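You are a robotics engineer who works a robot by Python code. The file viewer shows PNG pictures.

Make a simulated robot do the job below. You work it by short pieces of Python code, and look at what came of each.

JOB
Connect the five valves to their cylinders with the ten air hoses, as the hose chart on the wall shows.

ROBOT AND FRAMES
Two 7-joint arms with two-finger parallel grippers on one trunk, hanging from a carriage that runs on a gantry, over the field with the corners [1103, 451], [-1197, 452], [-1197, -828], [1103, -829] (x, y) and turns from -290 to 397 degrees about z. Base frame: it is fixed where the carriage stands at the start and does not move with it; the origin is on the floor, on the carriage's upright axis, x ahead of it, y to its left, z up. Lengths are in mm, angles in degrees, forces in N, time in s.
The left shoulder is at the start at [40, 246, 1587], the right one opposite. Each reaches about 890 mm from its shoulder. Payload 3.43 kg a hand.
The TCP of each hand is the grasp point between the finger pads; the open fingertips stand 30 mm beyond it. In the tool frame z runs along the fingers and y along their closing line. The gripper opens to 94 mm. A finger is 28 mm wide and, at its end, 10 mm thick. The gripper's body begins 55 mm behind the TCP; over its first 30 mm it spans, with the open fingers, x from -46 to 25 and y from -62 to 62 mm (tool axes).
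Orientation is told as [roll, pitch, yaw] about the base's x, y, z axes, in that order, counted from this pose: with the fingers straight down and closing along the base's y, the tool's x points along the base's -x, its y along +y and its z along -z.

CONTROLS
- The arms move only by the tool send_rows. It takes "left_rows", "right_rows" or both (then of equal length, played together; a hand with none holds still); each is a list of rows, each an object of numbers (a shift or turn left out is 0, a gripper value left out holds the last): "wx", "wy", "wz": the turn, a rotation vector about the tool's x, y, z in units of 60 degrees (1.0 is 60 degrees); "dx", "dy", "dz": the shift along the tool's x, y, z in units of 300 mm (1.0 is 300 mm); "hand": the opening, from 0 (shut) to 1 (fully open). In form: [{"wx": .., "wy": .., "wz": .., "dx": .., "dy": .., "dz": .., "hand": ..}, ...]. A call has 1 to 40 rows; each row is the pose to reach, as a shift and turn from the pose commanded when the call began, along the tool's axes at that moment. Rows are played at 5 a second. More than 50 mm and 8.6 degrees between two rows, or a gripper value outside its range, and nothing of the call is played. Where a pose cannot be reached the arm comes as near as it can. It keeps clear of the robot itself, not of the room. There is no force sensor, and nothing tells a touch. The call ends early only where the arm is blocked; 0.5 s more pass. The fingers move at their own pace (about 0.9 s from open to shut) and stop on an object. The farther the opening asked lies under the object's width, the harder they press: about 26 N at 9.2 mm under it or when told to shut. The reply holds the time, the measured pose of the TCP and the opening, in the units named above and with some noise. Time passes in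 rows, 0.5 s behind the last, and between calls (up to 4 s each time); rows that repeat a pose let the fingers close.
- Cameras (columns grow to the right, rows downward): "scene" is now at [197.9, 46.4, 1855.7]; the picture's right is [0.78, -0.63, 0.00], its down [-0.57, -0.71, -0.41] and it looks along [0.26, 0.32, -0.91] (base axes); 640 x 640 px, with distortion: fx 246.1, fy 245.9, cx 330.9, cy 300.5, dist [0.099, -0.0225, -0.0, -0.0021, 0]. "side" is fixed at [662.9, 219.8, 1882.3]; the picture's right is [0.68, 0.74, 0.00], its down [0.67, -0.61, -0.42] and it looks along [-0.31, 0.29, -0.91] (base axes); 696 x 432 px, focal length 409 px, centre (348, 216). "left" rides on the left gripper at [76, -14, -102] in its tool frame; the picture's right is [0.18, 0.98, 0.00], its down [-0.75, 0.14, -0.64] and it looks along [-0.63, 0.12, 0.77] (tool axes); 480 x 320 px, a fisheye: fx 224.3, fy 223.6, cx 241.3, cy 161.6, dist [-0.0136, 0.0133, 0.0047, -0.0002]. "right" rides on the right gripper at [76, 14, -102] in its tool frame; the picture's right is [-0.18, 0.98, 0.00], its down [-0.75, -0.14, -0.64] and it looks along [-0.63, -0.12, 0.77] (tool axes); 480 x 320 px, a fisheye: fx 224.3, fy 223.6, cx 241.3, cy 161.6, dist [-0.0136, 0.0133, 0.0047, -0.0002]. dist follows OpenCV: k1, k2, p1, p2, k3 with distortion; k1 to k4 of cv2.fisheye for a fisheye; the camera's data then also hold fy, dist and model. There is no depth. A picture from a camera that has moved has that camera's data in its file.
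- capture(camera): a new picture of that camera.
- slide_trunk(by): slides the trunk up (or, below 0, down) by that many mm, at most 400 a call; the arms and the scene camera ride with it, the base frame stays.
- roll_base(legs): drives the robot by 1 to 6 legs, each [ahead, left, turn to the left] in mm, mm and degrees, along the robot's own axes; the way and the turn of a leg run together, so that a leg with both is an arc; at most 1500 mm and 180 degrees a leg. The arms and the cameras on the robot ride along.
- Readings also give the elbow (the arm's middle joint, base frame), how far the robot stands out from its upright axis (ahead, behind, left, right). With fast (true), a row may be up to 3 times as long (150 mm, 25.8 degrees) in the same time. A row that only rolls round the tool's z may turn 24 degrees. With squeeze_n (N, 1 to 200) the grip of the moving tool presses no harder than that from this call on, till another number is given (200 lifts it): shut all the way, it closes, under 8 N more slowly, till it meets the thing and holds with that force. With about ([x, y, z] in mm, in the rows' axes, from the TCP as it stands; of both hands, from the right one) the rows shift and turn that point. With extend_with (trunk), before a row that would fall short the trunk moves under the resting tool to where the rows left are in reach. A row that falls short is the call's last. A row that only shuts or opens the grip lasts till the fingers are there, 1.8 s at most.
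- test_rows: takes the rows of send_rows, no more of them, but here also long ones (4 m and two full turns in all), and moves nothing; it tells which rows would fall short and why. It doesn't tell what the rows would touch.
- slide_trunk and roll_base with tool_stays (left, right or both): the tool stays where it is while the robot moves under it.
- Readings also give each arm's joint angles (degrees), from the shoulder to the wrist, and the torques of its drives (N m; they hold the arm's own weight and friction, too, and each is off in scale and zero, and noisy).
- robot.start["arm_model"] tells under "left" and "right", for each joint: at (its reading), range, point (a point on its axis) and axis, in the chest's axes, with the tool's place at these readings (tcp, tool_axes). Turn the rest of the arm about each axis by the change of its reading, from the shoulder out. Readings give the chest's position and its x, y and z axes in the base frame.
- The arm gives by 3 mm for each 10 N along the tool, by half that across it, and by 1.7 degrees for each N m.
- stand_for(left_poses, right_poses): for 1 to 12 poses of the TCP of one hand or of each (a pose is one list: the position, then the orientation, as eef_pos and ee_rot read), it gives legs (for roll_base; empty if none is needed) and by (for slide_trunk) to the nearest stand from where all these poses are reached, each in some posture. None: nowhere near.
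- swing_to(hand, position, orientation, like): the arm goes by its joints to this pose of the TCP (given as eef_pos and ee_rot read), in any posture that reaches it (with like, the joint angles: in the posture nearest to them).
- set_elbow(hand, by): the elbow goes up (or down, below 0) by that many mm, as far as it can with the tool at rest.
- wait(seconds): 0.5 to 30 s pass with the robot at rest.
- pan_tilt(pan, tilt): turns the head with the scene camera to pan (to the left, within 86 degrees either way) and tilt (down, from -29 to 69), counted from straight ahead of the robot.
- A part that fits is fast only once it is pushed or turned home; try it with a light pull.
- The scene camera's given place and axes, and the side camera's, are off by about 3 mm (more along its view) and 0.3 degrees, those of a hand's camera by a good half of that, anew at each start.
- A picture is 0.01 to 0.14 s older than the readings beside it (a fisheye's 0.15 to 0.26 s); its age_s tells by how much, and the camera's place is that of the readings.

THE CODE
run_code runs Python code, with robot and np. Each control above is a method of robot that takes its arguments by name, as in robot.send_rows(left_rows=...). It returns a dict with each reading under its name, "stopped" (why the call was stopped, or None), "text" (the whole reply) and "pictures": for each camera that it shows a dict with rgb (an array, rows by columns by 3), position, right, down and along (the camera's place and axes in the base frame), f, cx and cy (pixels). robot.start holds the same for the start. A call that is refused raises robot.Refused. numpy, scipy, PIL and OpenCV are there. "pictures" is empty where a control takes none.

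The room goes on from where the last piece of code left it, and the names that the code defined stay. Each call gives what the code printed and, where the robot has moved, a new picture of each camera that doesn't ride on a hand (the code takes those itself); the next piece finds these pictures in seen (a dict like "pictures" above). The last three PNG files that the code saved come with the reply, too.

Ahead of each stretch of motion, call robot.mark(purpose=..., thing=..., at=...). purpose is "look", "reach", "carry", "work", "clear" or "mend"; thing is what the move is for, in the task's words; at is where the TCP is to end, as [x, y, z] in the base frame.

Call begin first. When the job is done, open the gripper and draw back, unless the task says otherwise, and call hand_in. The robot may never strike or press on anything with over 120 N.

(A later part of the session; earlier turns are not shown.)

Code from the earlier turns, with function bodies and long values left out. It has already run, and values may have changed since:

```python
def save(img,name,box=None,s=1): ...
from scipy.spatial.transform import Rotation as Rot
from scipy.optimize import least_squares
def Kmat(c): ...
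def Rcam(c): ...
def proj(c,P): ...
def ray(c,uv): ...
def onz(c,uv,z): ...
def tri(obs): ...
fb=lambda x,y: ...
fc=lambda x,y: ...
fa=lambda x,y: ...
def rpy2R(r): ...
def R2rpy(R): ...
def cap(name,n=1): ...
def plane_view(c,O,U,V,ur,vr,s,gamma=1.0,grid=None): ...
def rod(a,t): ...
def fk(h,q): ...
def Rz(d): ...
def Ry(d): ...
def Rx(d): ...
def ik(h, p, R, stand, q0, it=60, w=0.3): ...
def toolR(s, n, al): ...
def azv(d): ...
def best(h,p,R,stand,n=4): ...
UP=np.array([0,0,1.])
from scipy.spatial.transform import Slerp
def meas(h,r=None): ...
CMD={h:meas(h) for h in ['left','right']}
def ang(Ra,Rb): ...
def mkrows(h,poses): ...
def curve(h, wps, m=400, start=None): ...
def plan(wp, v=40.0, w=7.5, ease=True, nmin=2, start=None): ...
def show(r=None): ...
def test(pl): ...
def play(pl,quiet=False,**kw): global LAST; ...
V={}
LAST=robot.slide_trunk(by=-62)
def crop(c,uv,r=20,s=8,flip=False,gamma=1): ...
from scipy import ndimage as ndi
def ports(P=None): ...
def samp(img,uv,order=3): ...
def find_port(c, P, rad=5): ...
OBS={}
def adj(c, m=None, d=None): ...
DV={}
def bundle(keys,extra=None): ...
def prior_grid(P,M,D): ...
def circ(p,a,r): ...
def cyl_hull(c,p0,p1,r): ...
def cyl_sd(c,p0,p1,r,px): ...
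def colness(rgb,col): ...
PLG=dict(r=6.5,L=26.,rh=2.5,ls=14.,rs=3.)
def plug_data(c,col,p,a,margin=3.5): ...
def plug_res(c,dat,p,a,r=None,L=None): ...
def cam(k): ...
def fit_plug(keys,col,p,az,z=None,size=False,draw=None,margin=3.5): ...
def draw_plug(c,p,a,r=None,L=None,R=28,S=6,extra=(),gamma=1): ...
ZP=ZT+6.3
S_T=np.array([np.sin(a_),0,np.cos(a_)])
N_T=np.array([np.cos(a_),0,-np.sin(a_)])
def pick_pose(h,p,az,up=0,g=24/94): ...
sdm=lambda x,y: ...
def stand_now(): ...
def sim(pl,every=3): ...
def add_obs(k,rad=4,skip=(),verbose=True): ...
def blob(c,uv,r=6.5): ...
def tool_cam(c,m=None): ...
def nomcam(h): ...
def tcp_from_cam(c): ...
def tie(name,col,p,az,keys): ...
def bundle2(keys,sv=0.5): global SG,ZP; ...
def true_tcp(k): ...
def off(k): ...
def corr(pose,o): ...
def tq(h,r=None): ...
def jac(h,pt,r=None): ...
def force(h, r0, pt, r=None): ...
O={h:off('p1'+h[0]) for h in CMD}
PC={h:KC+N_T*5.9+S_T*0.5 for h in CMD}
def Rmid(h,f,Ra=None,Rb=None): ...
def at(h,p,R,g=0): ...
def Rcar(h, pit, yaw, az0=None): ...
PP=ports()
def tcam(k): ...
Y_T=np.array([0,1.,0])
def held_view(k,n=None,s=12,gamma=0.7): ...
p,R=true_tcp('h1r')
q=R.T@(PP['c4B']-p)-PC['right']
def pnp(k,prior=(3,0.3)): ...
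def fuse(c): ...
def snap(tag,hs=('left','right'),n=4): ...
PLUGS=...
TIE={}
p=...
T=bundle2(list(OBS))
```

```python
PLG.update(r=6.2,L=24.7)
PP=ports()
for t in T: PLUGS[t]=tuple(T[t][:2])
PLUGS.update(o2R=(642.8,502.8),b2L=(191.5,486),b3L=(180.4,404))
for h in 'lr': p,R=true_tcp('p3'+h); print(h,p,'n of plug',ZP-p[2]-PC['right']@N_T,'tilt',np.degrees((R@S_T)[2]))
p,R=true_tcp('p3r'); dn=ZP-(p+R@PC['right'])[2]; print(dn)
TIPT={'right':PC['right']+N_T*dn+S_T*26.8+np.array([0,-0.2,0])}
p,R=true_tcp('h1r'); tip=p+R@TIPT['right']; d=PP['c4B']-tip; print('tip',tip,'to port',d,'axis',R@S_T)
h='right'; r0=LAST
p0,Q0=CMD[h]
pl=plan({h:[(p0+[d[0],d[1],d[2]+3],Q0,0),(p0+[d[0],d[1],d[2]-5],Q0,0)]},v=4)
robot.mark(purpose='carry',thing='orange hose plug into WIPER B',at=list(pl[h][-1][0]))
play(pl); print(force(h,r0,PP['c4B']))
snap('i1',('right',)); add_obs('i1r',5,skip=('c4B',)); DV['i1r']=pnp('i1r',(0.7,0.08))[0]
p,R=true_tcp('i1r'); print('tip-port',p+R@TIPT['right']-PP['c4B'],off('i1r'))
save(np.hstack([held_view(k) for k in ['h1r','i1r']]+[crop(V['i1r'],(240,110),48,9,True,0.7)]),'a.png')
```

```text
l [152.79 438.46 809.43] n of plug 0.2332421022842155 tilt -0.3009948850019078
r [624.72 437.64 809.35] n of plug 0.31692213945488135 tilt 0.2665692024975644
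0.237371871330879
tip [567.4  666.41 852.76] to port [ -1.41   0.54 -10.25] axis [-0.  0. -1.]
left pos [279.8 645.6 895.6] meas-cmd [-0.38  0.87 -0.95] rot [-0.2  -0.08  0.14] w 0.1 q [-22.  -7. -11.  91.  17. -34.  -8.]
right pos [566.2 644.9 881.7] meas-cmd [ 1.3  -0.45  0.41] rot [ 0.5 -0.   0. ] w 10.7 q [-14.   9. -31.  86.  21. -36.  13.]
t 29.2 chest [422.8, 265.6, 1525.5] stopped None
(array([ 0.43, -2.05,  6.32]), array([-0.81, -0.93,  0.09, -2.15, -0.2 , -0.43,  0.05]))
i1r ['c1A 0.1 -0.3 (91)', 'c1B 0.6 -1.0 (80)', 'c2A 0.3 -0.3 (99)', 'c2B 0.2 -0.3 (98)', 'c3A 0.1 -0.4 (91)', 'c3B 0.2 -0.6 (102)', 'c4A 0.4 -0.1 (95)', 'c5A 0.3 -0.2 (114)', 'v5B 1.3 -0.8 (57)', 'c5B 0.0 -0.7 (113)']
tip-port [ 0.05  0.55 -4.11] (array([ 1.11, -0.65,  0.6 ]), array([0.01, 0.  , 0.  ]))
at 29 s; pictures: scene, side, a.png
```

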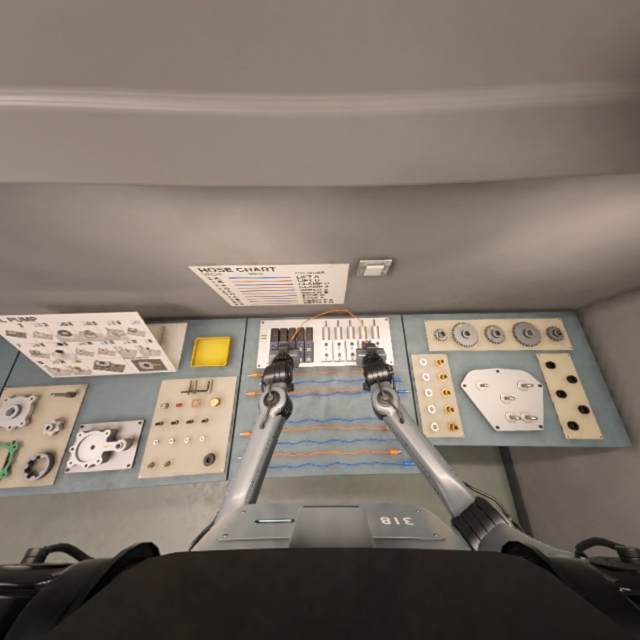

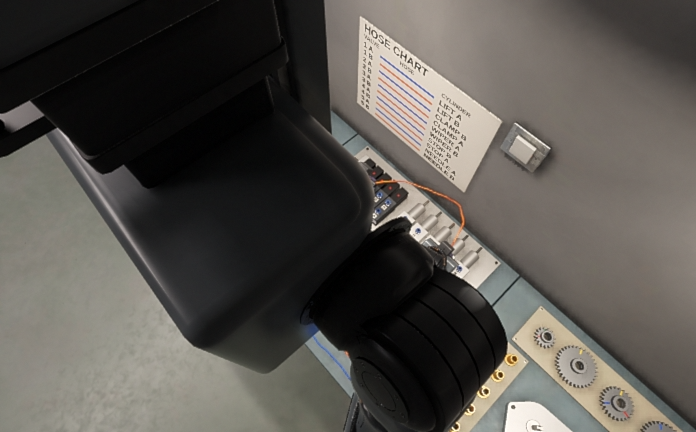

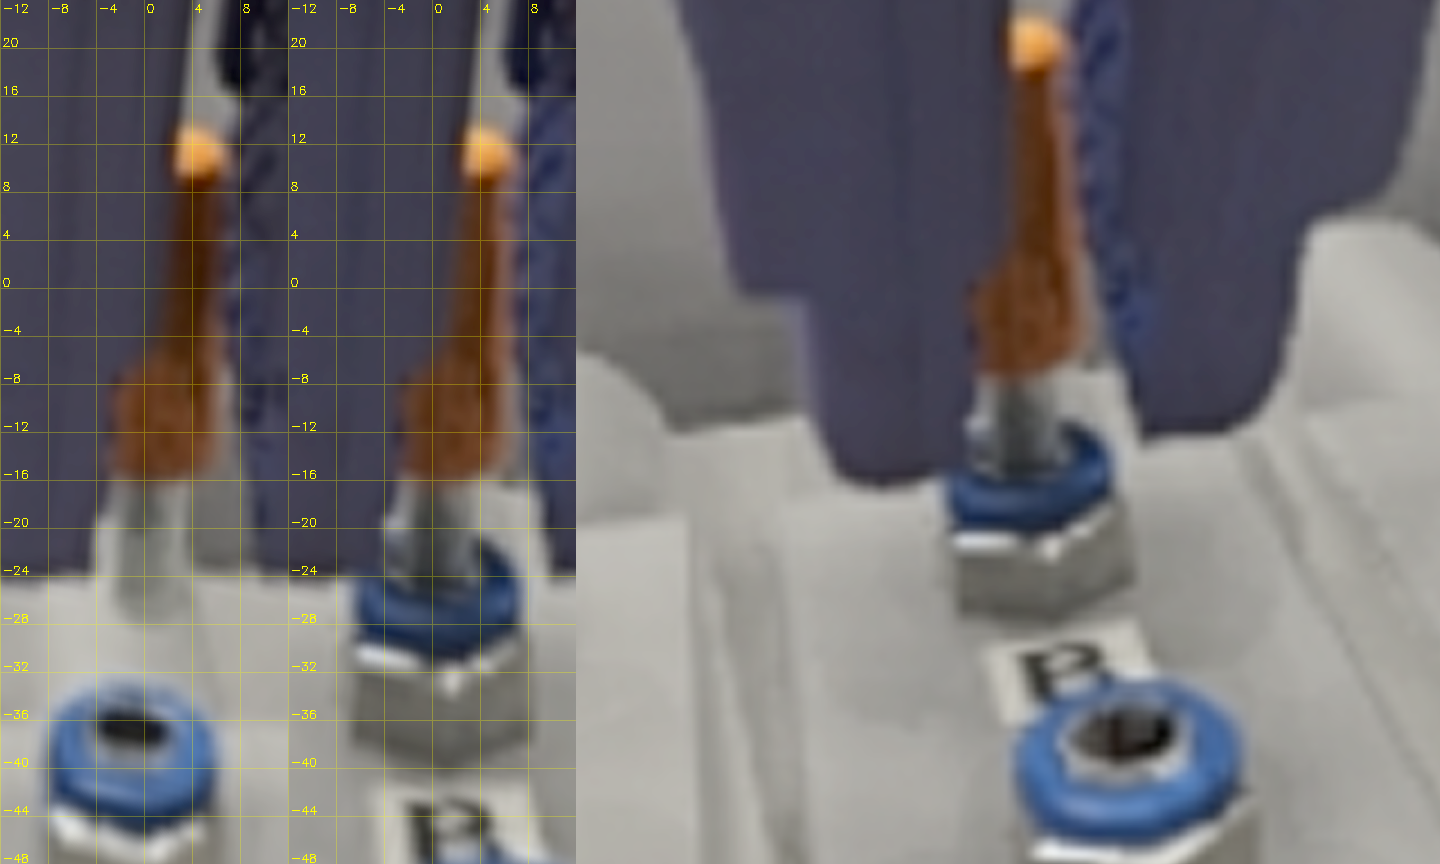

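```python
p0,Q0=CMD[h]
pl=plan({h:[(p0+[0,-0.3,-10.5],Q0,0)]},v=4)
robot.mark(purpose='work',thing='orange hose plug home in WIPER B',at=list(pl[h][-1][0]))
play(pl); print(force(h,r0,PP['c4B']))
snap('i2',('right',)); add_obs('i2r',5,skip=('c4B',)); DV['i2r']=pnp('i2r',(0.7,0.08))[0]
p,R=true_tcp('i2r'); print('tip-port',p+R@TIPT['right']-PP['c4B'],off('i2r'))
save(np.hstack([held_view(k) for k in ['i1r','i2r']]+[crop(V['i2r'],(240,110),48,9,True,0.7)]),'a.png')
```

```text
left pos [280.  645.4 895.5] meas-cmd [-0.18  0.67 -1.05] rot [-0.2  -0.08  0.14] w 0.1 q [-22.  -7. -11.  91.  17. -34.  -8.]
right pos [566.8 644.1 872.4] meas-cmd [ 1.9  -0.95  1.61] rot [ 0.5  0.  -0. ] w 10.7 q [-14.   9. -31.  84.  21. -34.  14.]
t 30.4 chest [422.9, 265.5, 1525.5] stopped None
(array([ 0.44, -4.96, 11.57]), array([-1.04, -0.51,  0.46, -3.61, -0.25, -0.57,  0.09]))
i2r ['c1A 1.2 -1.3 (82)', 'c1B 2.0 -2.0 (79)', 'c2A 0.6 -1.2 (93)', 'c2B 1.1 -1.4 (91)', 'c3A 0.2 -1.4 (95)', 'c3B 0.5 -1.7 (114)', 'c4A -0.1 -1.0 (81)', 'c5A -0.2 -1.3 (109)', 'c5B -0.6 -2.3 (100)']
tip-port [ -0.     0.49 -12.5 ] (array([ 1.34, -0.74,  2.34]), array([0.01, 0.  , 0.  ]))
at 30 s; pictures: scene, side, a.png
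```

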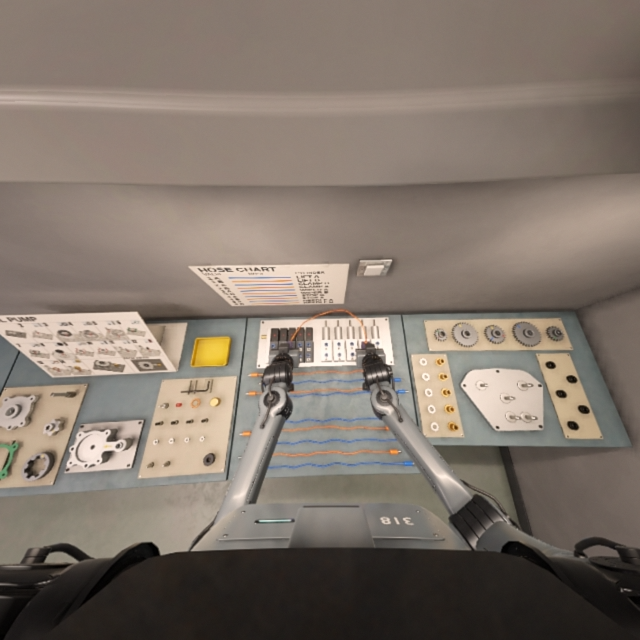

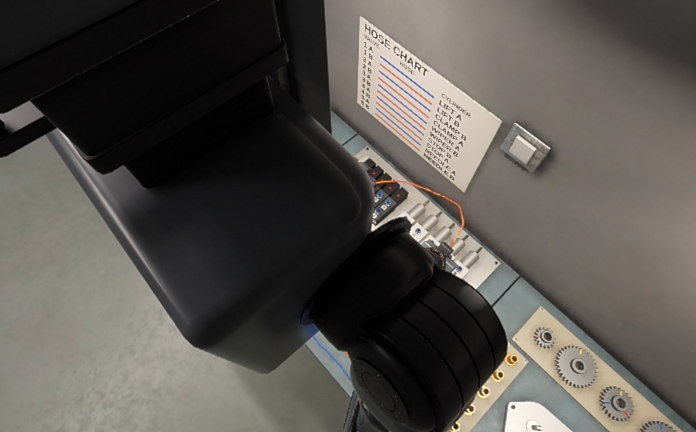

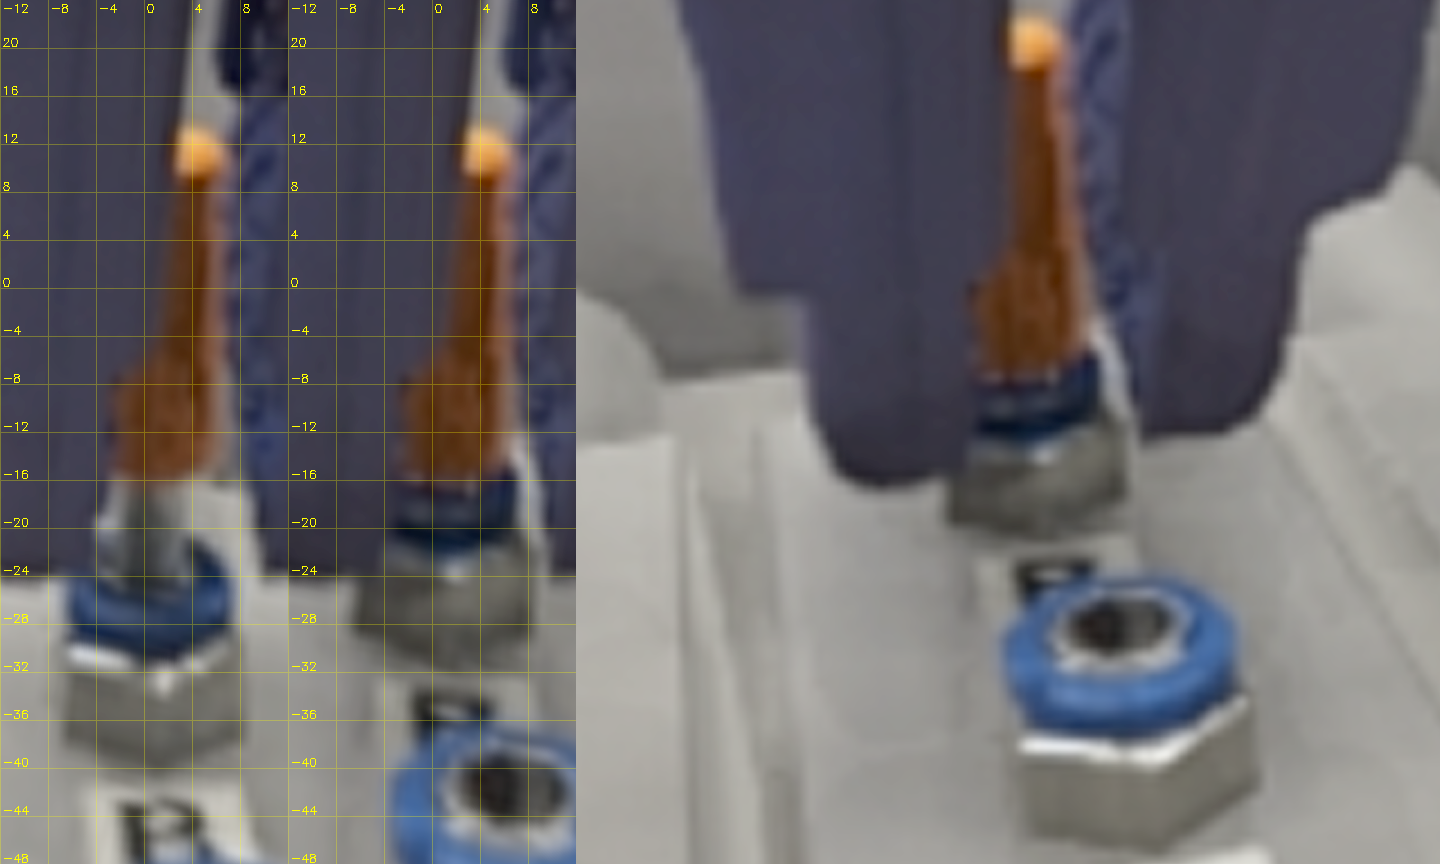

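```python
def gauge(tag,h,port,skip=(),rad=5,prior=(0.7,0.08)):
    k=tag+h[0]; snap(tag,(h,),3); add_obs(k,rad,skip=tuple(skip)+(port,),verbose=False)
    if OBS[k]: DV[k]=pnp(k,prior)[0]
    p,R=true_tcp(k); e=p+R@TIPT[h]-PP[port]; print(k,len(OBS[k]),'ports; tip-port',e); return e
p0,Q0=CMD[h]
play(plan({h:[(p0+[0,0,-2.2],Q0,0)]},v=4),True); print(force(h,r0,PP['c4B'])); gauge('i3',h,'c4B')
play(plan({h:[(p0+[0,0,4.0],Q0,0)]},v=4),True); print(force(h,r0,PP['c4B'])); gauge('i4',h,'c4B'); show()
save(np.hstack([held_view(k) for k in ['i2r','i3r','i4r']]),'a.png')
```

```text
(array([ 0.39, -5.4 , 14.68]), array([-1.45, -0.14,  0.29, -4.86, -0.32, -0.92,  0.08]))
i3r 9 ports; tip-port [ -0.07   0.57 -13.21]
(array([ 0.23, -1.02,  0.13]), array([ 0.99, -0.65,  0.61,  0.57, -0.06,  0.11,  0.05]))
i4r 9 ports; tip-port [ -0.06   0.5  -13.35]
left pos [279.5 645.6 895.9] meas-cmd [-0.68  0.87 -0.65] rot [-0.2  -0.08  0.14] w 0.1 q [-22.  -7. -11.  91.  17. -34.  -8.]
right pos [566.8 644.3 872.5] meas-cmd [ 1.9  -0.75 -2.29] rot [0.2 0.  0.1] w 10.6 q [-14.   9. -31.  84.  21. -35.  14.]
t 32.0 chest [422.7, 265.6, 1525.2] stopped None
at 32 s; pictures: scene, side, a.png
```

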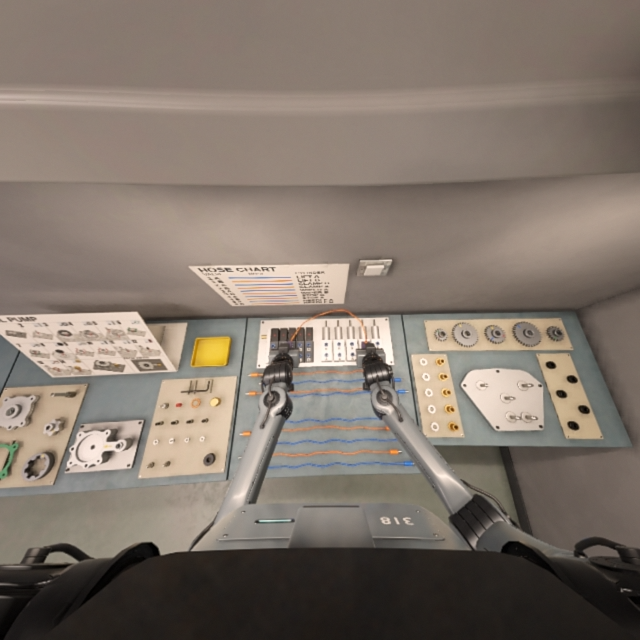

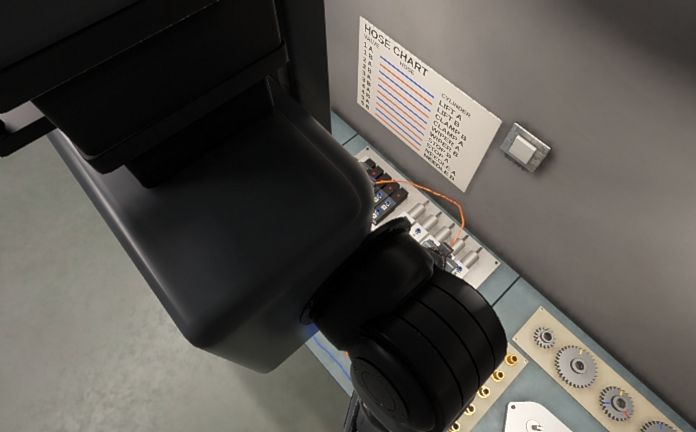

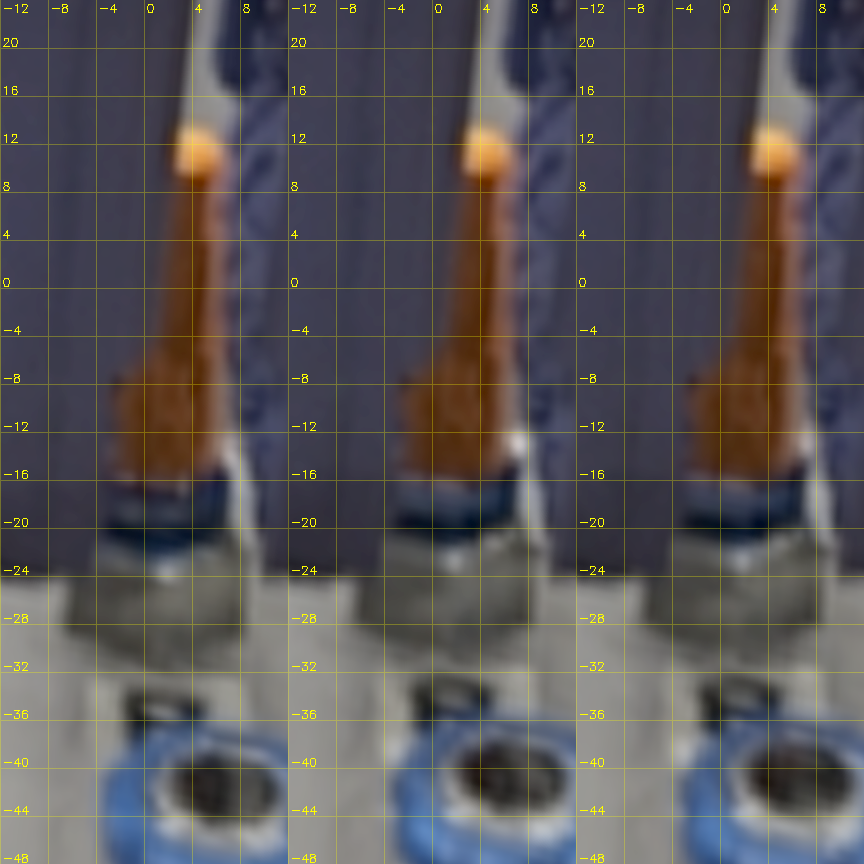

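```python
play(plan({h:[(p0+[0,0,6.3],Q0,0)]},v=4),True); print(force(h,r0,PP['c4B'])); gauge('i5',h,'c4B'); show()
snap('m0',('left',),6); sc_=cap('scene',4); sd_=cap('side',4)
save(np.hstack([held_view(k) for k in ['i3r','i4r','i5r']]),'a.png')
save(np.hstack([crop(V['h1l'],(245,100),45,8,True,0.8),crop(V['m0l'],(245,100),45,8,True,0.8)]),'b.png')
save(V['i5r']['rgb'][::-1,::-1],'c.png',None,3)
```

```text
(array([ 0.33, -0.59, -7.33]), array([ 2.63, -1.16,  0.06,  3.27,  0.23,  1.1 ,  0.06]))
i5r 9 ports; tip-port [ -0.04   0.34 -13.05]
left pos [279.5 645.1 895.9] meas-cmd [-0.68  0.37 -0.65] rot [-0.2  -0.08  0.14] w 0.1 q [-22.  -7. -11.  91.  17. -34.  -8.]
right pos [566.1 643.9 873.9] meas-cmd [ 1.2  -1.15 -3.19] rot [-0.1  -0.08  0.14] w 10.6 q [-13.   9. -31.  84.  21. -36.  14.]
t 33.0 chest [422.7, 265.3, 1525.4] stopped None
at 33 s; pictures: scene, side, a.png, b.png, c.png
```

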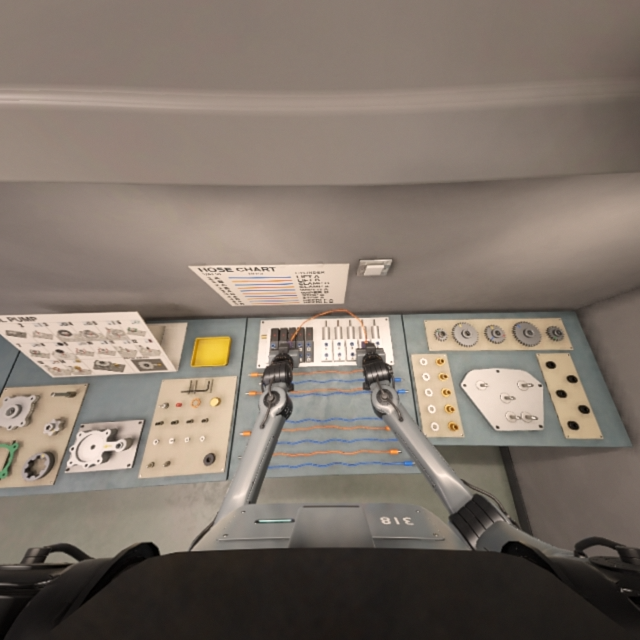

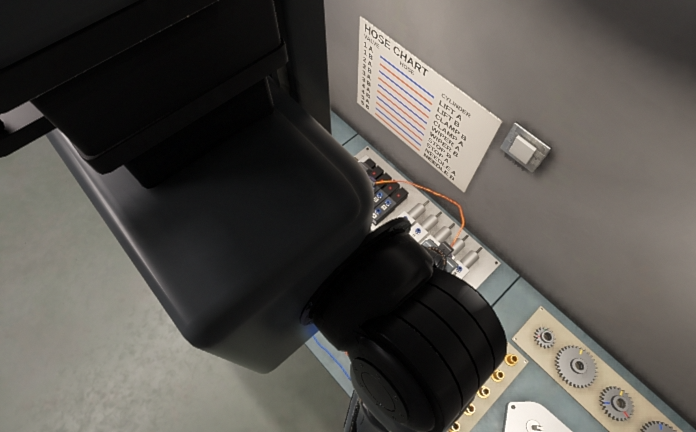

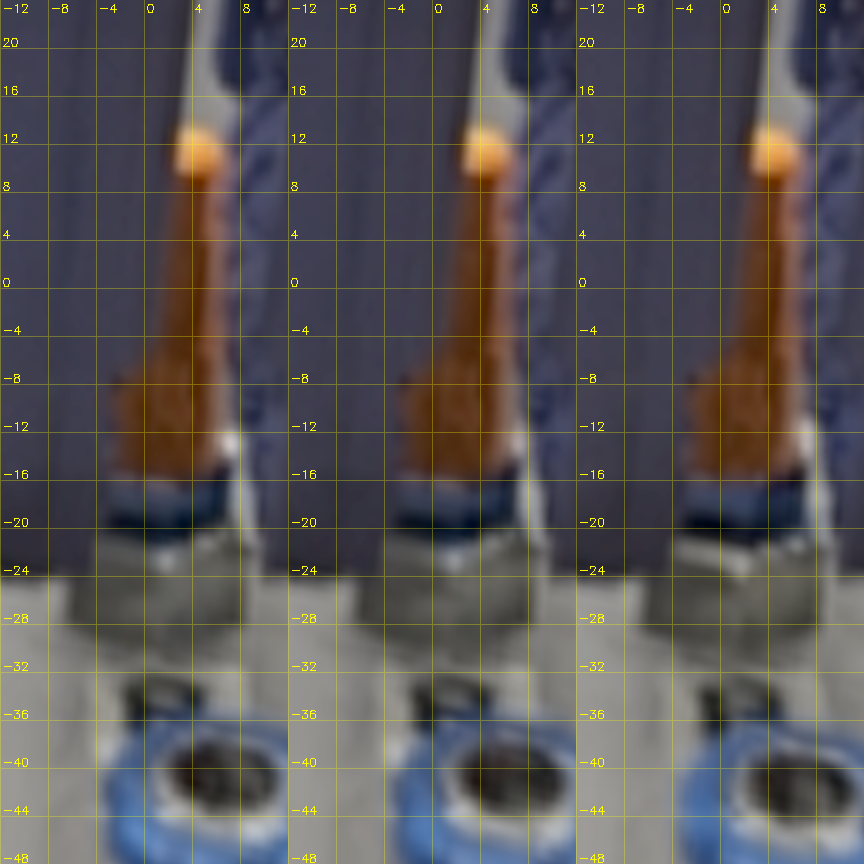

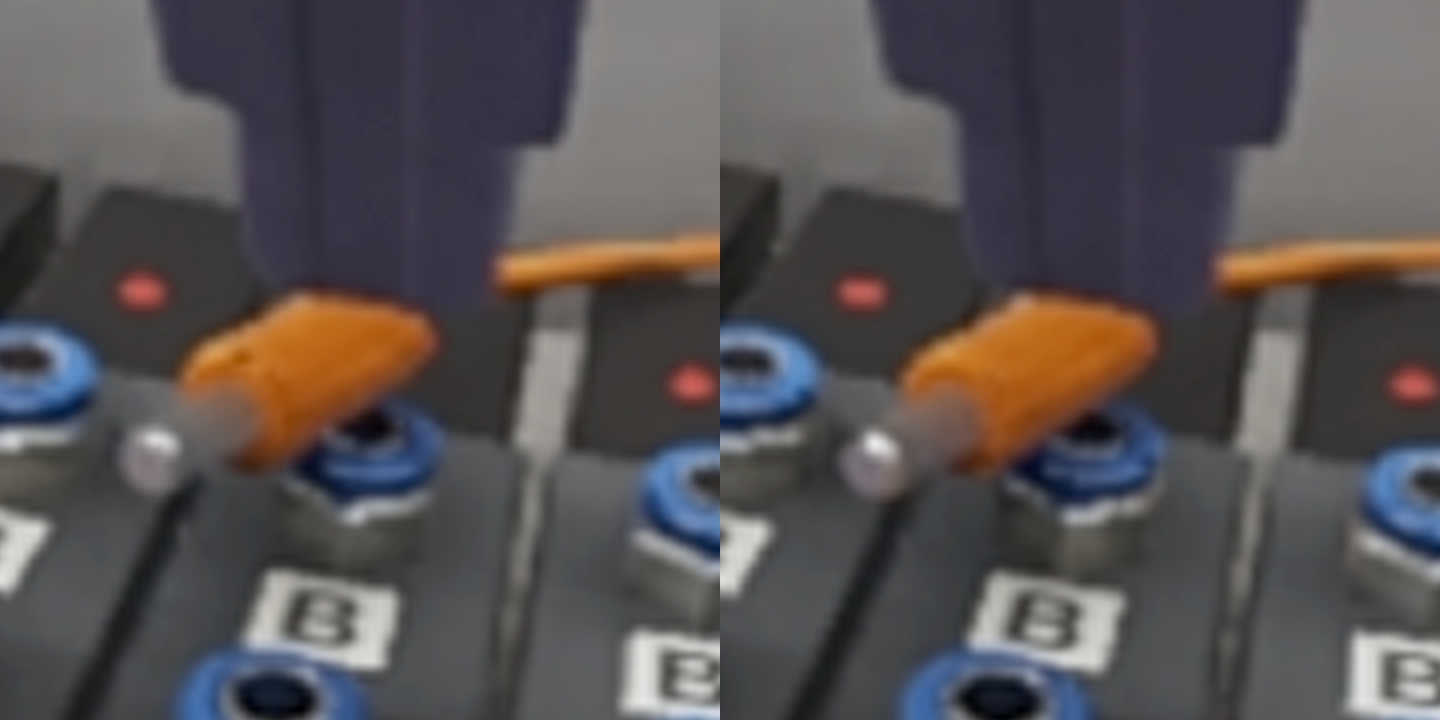

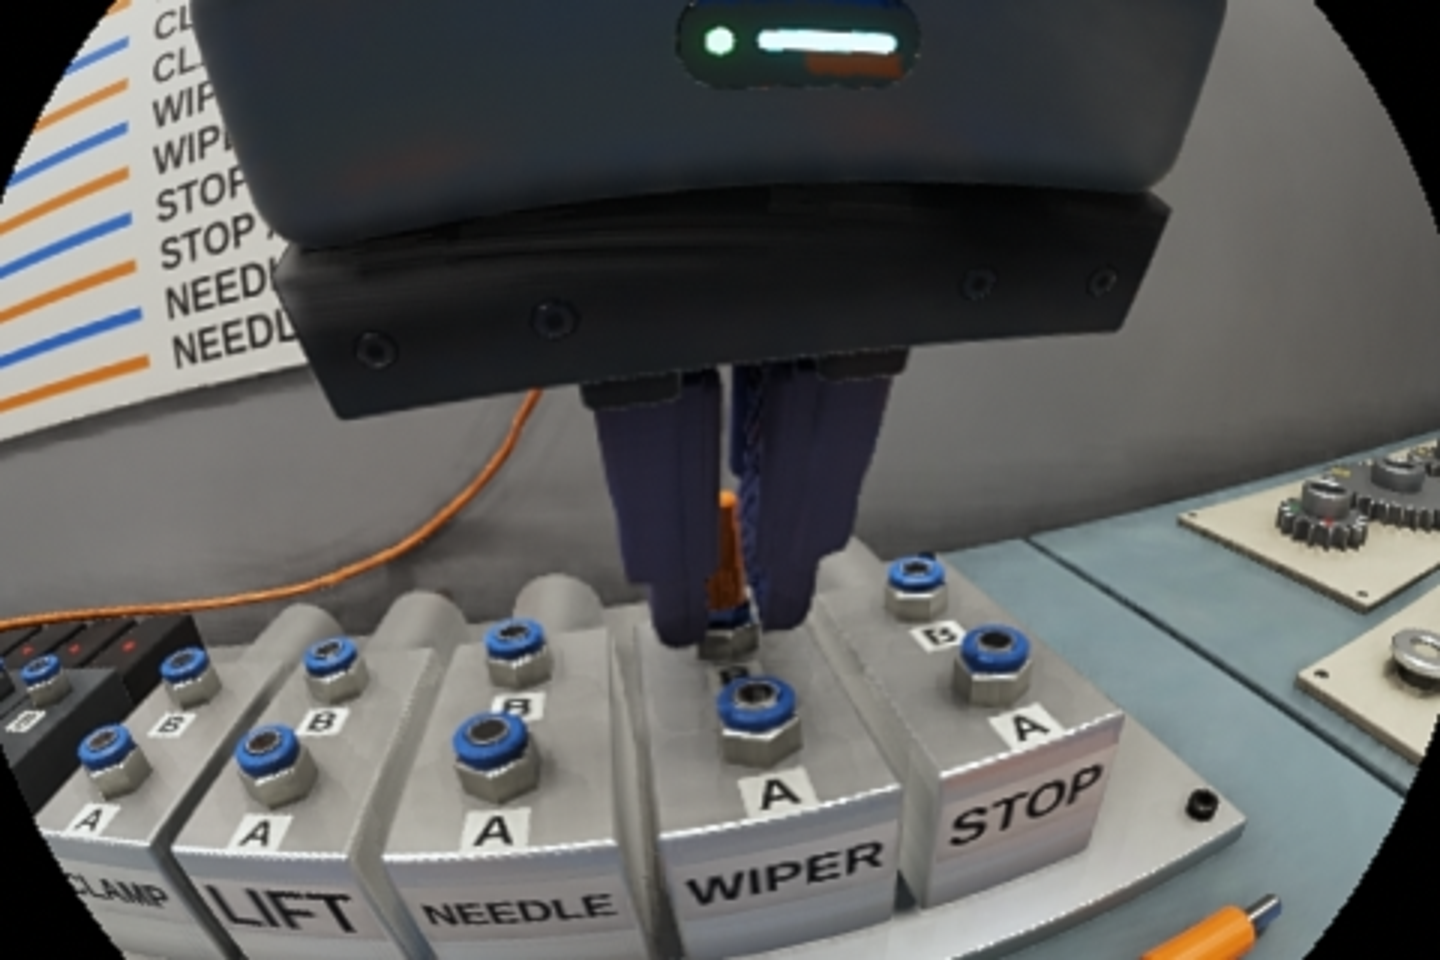

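```python
add_obs('m0l',4,skip=('v3B',)); DV['m0l']=pnp('m0l',(0.7,0.08))[0]
def dirv(az,el): return azv(az)*np.cos(np.radians(el))+UP*np.sin(np.radians(el))
def fit_free(keys,col,x0,occl=None,pri=None,tips=None):
    x=np.array(x0,float); cs=[cam(k) for k in keys]
    for it in range(4):
        ds=[]
        for k,c in zip(keys,cs):
            px,v,s=plug_data(c,col,x[:3],dirv(x[3],x[4]),6 if it<2 else 3.5)
            if occl and k in occl: m=~occl[k][px[:,1].astype(int),px[:,0].astype(int)]; px,v,s=px[m],v[m],s[m]
            ds.append((px,v,s))
        def res(y):
            a=dirv(y[3],y[4]); o=[plug_res(c,d,y[:3],a) for c,d in zip(cs,ds)]
            if tips: o+=[(proj(cam(k),y[:3]+a*26)-tips[k])*1.0 for k in tips]
            if pri: o.append(pri(y))
            return np.concatenate(o)
        s=least_squares(res,x,loss='soft_l1',f_scale=0.3); x=s.x
    return x,np.sqrt(np.diag(np.linalg.inv(s.jac.T@s.jac)))*0.3
c=V['m0l']; f=c['rgb'].astype(int)
occ=ndi.binary_dilation((f[...,2]>f[...,1]+4)&(f.max(-1)<70),iterations=1); occ[:103]=False
tipuv=np.array([245+45-(873-720+0.5)/8,100+45-(462+0.5)/8])
for z in [846,848.5,851,None]:
    x,sd_=fit_free(['m0l'],'o',[278,665,848.5,235,0],{'m0l':occ},(lambda y:[(y[2]-z)*3]) if z else None,{'m0l':tipuv}); print(z,x,sd_)
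save(draw_plug(cam('m0l'),x[:3],dirv(x[3],x[4]),R=40,S=10)[::-1,::-1],'a.png')
save(np.hstack([crop(sc_,(325,335),70,5),crop(cap('side',3),(420,210),70,5)]),'b.png')
```

```text
m0l ['v1A -0.3 -0.4 (106)', 'c1A -1.1 -0.2 (113)', 'v1B -0.3 -0.5 (102)', 'c1B -0.7 -0.3 (95)', 'v2A -0.3 -0.3 (100)', 'c2A -1.0 -0.2 (95)', 'v2B -0.2 -0.4 (107)', 'c2B -0.9 -0.5 (84)', 'v3A -0.6 -0.3 (97)', 'c3B -1.3 -0.3 (69)', 'v4A -0.5 -0.2 (104)', 'v4B -0.4 -0.5 (111)', 'v5A -0.7 -0.4 (105)', 'v5B -0.6 -0.5 (105)']
846 [273.52 672.25 846.01 161.2  -47.67] [0.13 0.29 0.1  1.87 0.49]
848.5 [274.54 668.68 848.51 247.73   5.64] [0.1  0.27 0.1  0.62 1.01]
851 [275.1  665.04 850.99 248.77   5.92] [0.1  0.28 0.1  0.56 0.96]
None [274.94 665.93 850.32 248.48   5.98] [0.24 1.41 0.95 0.75 1.01]
at 33 s; pictures: a.png, b.png
```

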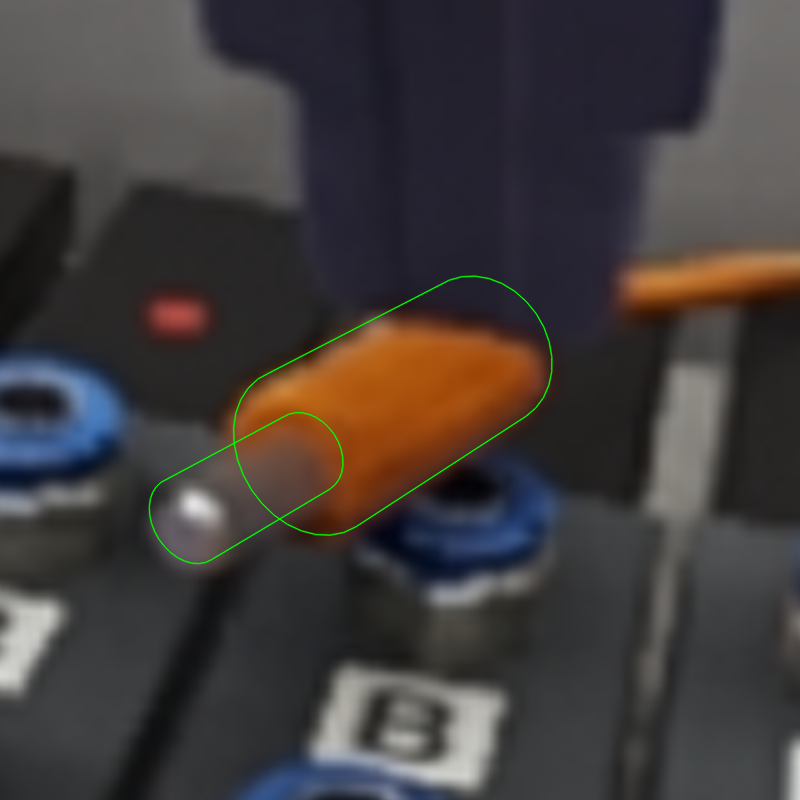

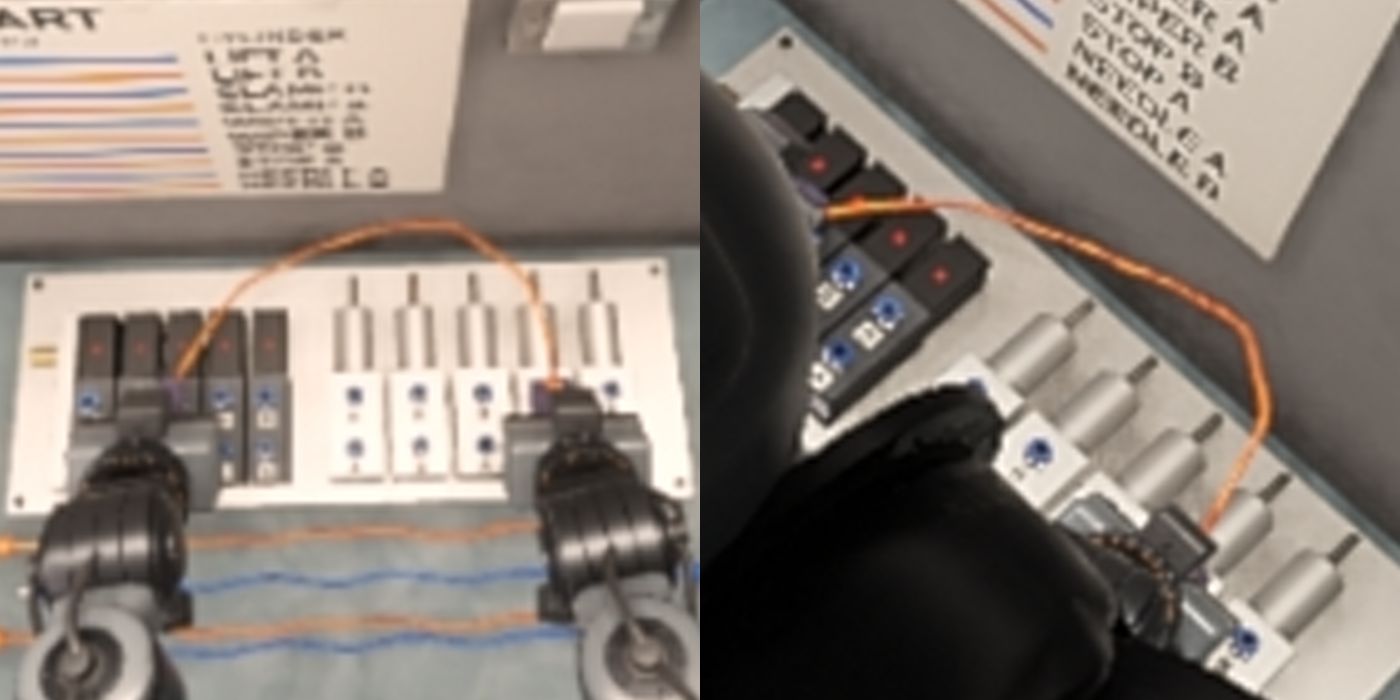

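```python
LP=np.array([274.8,667,849.]); LAZ=248
RV=toolR(azv(LAZ),UP,90)
O['left']=off('m0l'); print(O['left'])
pr,Qr=CMD['right']; pl_,Ql=CMD['left']
robot.mark(purpose='clear',thing='orange hose plug in WIPER B',at=[640,500,960])
play({'right':[(pr+[0,0,-3],Qr,26/94)]*3},True)
wp={'right':[(pr+[0,-22,22],Qr,26/94),at('right',[660,500,935],Rcar('right',62,40),26/94)],
    'left':[(pl_+[-2,8,6],Rmid('left',0.3,Ql,RV),20/94),corr((np.array([LP[0],LP[1],843.3+30+20]),RV,26/94),O['left'])]}
pl=plan(wp,v=30,w=6.5); r=test(pl); assert 'every row' in r['text']
robot.mark(purpose='mend',thing='loose plug of the orange hose',at=[275,667,873])
play(pl)
snap('m1',('left',),5); add_obs('m1l',4,skip=('v3B',)); DV['m1l']=pnp('m1l',(0.7,0.08))[0]
x,sd_=fit_free(['m0l','m1l'],'o',[274.8,667,849,248,5],{'m0l':occ},None,{'m0l':tipuv}); print(x,sd_)
save(V['m1l']['rgb'][::-1,::-1],'a.png',None,2.5)
save(np.hstack([draw_plug(cam(k),x[:3],dirv(x[3],x[4]),R=40,S=8)[::-1,::-1] for k in ['m0l','m1l']]),'b.png')
```

```text
(array([-0.12,  0.98, -0.22]), array([-0., -0.,  0.]))
14 rows: every row is in reach
left pos [276.  666.4 892.8] meas-cmd [ 1.08  0.38 -0.72] rot [-0.04 -0.27  0.41] w 25.1 q [ -2.  -2. -13.  80.  13. -78. -20.]
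right pos [669.5 493.  958.6] meas-cmd [ 0.23  0.78 -2.14] rot [-0.15  0.13  0.02] w 25.4 q [-27.  24.  -4. 114. -63. -63.  27.]
t 37.6 chest [423.4, 266.0, 1525.7] stopped None
m1l ['v1A -0.4 0.2 (131)', 'c1A 0.2 0.1 (117)', 'v1B -0.4 0.1 (108)', 'c1B 0.4 0.2 (109)', 'v2A -0.3 0.2 (132)', 'c2A 0.2 0.3 (102)', 'v2B -0.4 0.2 (95)', 'c2B 0.2 0.3 (89)', 'v3A -0.0 0.1 (134)', 'c3A 0.5 0.2 (80)', 'c3B 0.6 0.1 (74)', 'v4A 0.2 0.1 (126)', 'c4A 0.8 0.5 (77)', 'v4B 0.1 0.3 (86)', 'v5A 0.1 0.2 (129)', 'v5B -0.1 0.1 (126)', 'c5B 0.3 -0.1 (49)']
[274.37 666.71 849.2  248.36   8.01] [0.05 0.13 0.13 0.32 0.68]
at 38 s; pictures: scene, side, a.png, b.png
```

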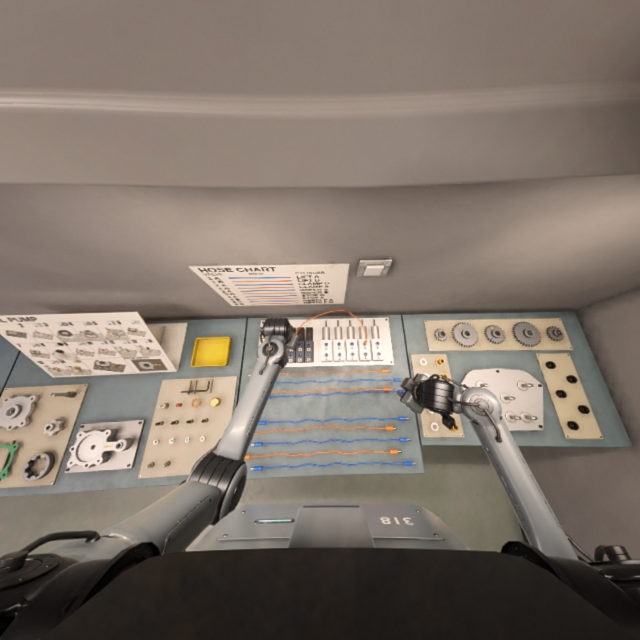

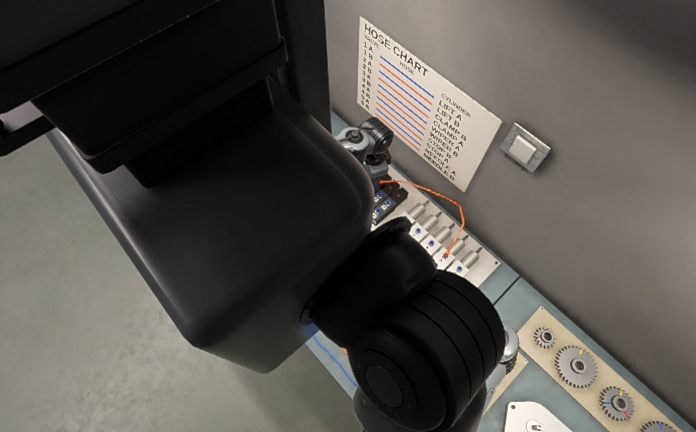

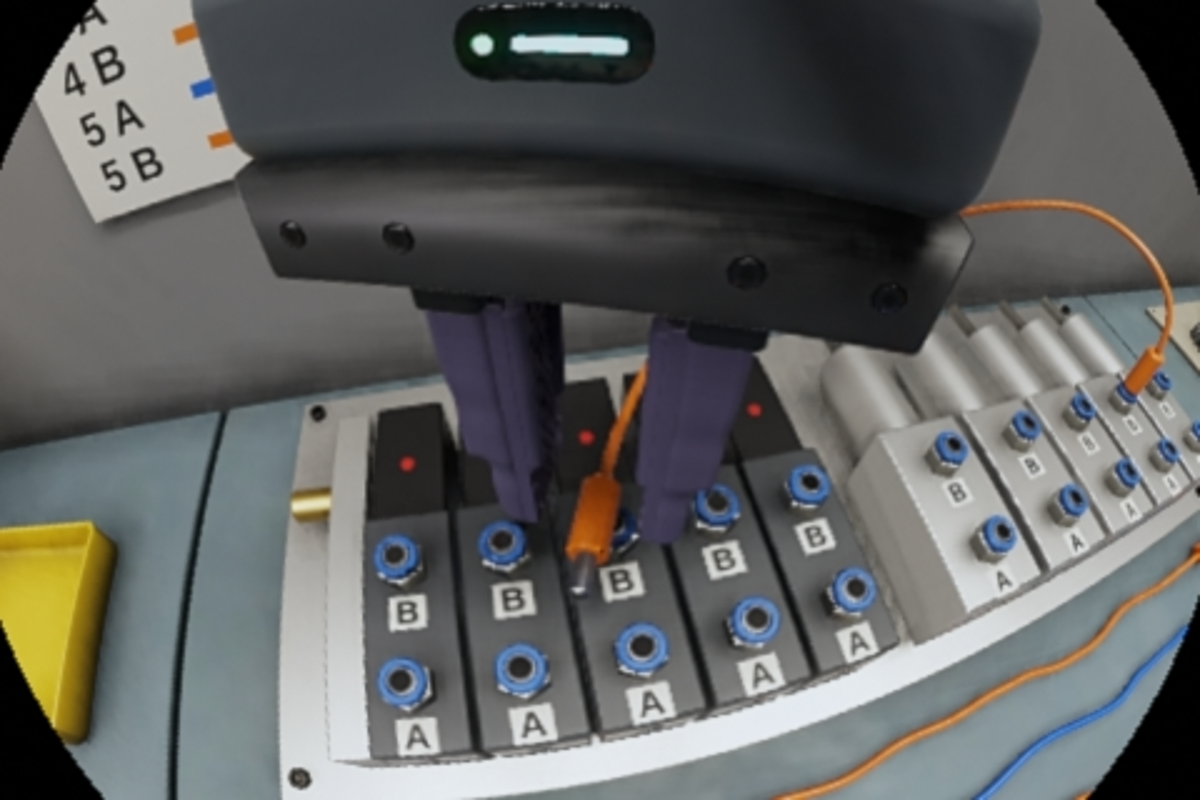

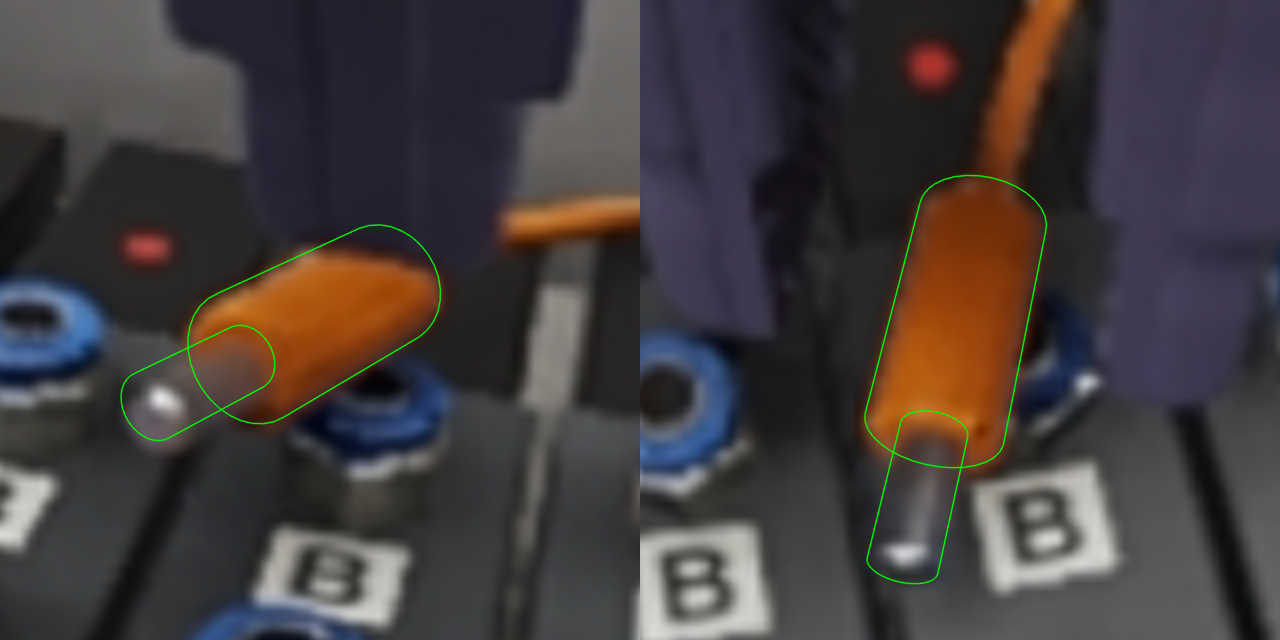

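```python
O['left']=off('m1l'); print(O['left'])
h='left'; r0=LAST
tgt=corr((np.array([274.4+0.6,666.7-0.2,843.3+30]),RV,26/94),O[h])
pl=plan({h:[tgt]},v=8); pl[h].append((tgt[0],tgt[1],0))
play(pl); print(force(h,r0,LP))
snap('m2',('left',),4); add_obs('m2l',4,skip=('v3B','v2B')); DV['m2l']=pnp('m2l',(0.7,0.08))[0]
print(true_tcp('m2l')[0])
save(np.hstack([crop(V['m2l'],(240,120),60,6,True,0.7),draw_plug(cam('m2l'),x[:3],dirv(x[3],x[4]),R=45,S=8,gamma=0.7)[::-1,::-1]]),'b.png')
```

```text
(array([ 0.73,  0.91, -0.55]), array([-0.  , -0.01,  0.01]))
left pos [274.3 666.8 873.4] meas-cmd [ 0.03  1.21 -0.45] rot [ 0.09 -0.02  0.05] w 10.5 q [ -1.  -3. -13.  76.  13. -75. -20.]
right pos [669.6 492.8 958.6] meas-cmd [ 0.33  0.58 -2.14] rot [-0.15  0.13  0.02] w 25.4 q [-27.  24.  -4. 114. -63. -63.  27.]
t 39.6 chest [423.5, 266.0, 1525.7] stopped None
(array([-0.31,  0.11, -0.91]), array([ 0.17, -0.29, -0.08,  0.32, -0.05, -0.02, -0.02]))
m2l ['v1A -0.7 0.6 (132)', 'c1A 0.1 0.5 (115)', 'v1B -0.6 0.5 (105)', 'c1B 0.0 0.6 (100)', 'v2A -0.5 0.6 (136)', 'c2A 0.1 0.6 (96)', 'c2B 0.1 0.7 (84)', 'v3A -0.3 0.7 (138)', 'c3A 0.4 0.5 (86)', 'c3B 0.0 0.6 (66)', 'v4A 0.0 0.6 (130)', 'v4B 0.1 0.9 (93)', 'v5A -0.0 0.6 (126)', 'v5B -0.1 0.5 (122)']
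[275.15 666.78 873.43]
at 40 s; pictures: scene, side, b.png
```

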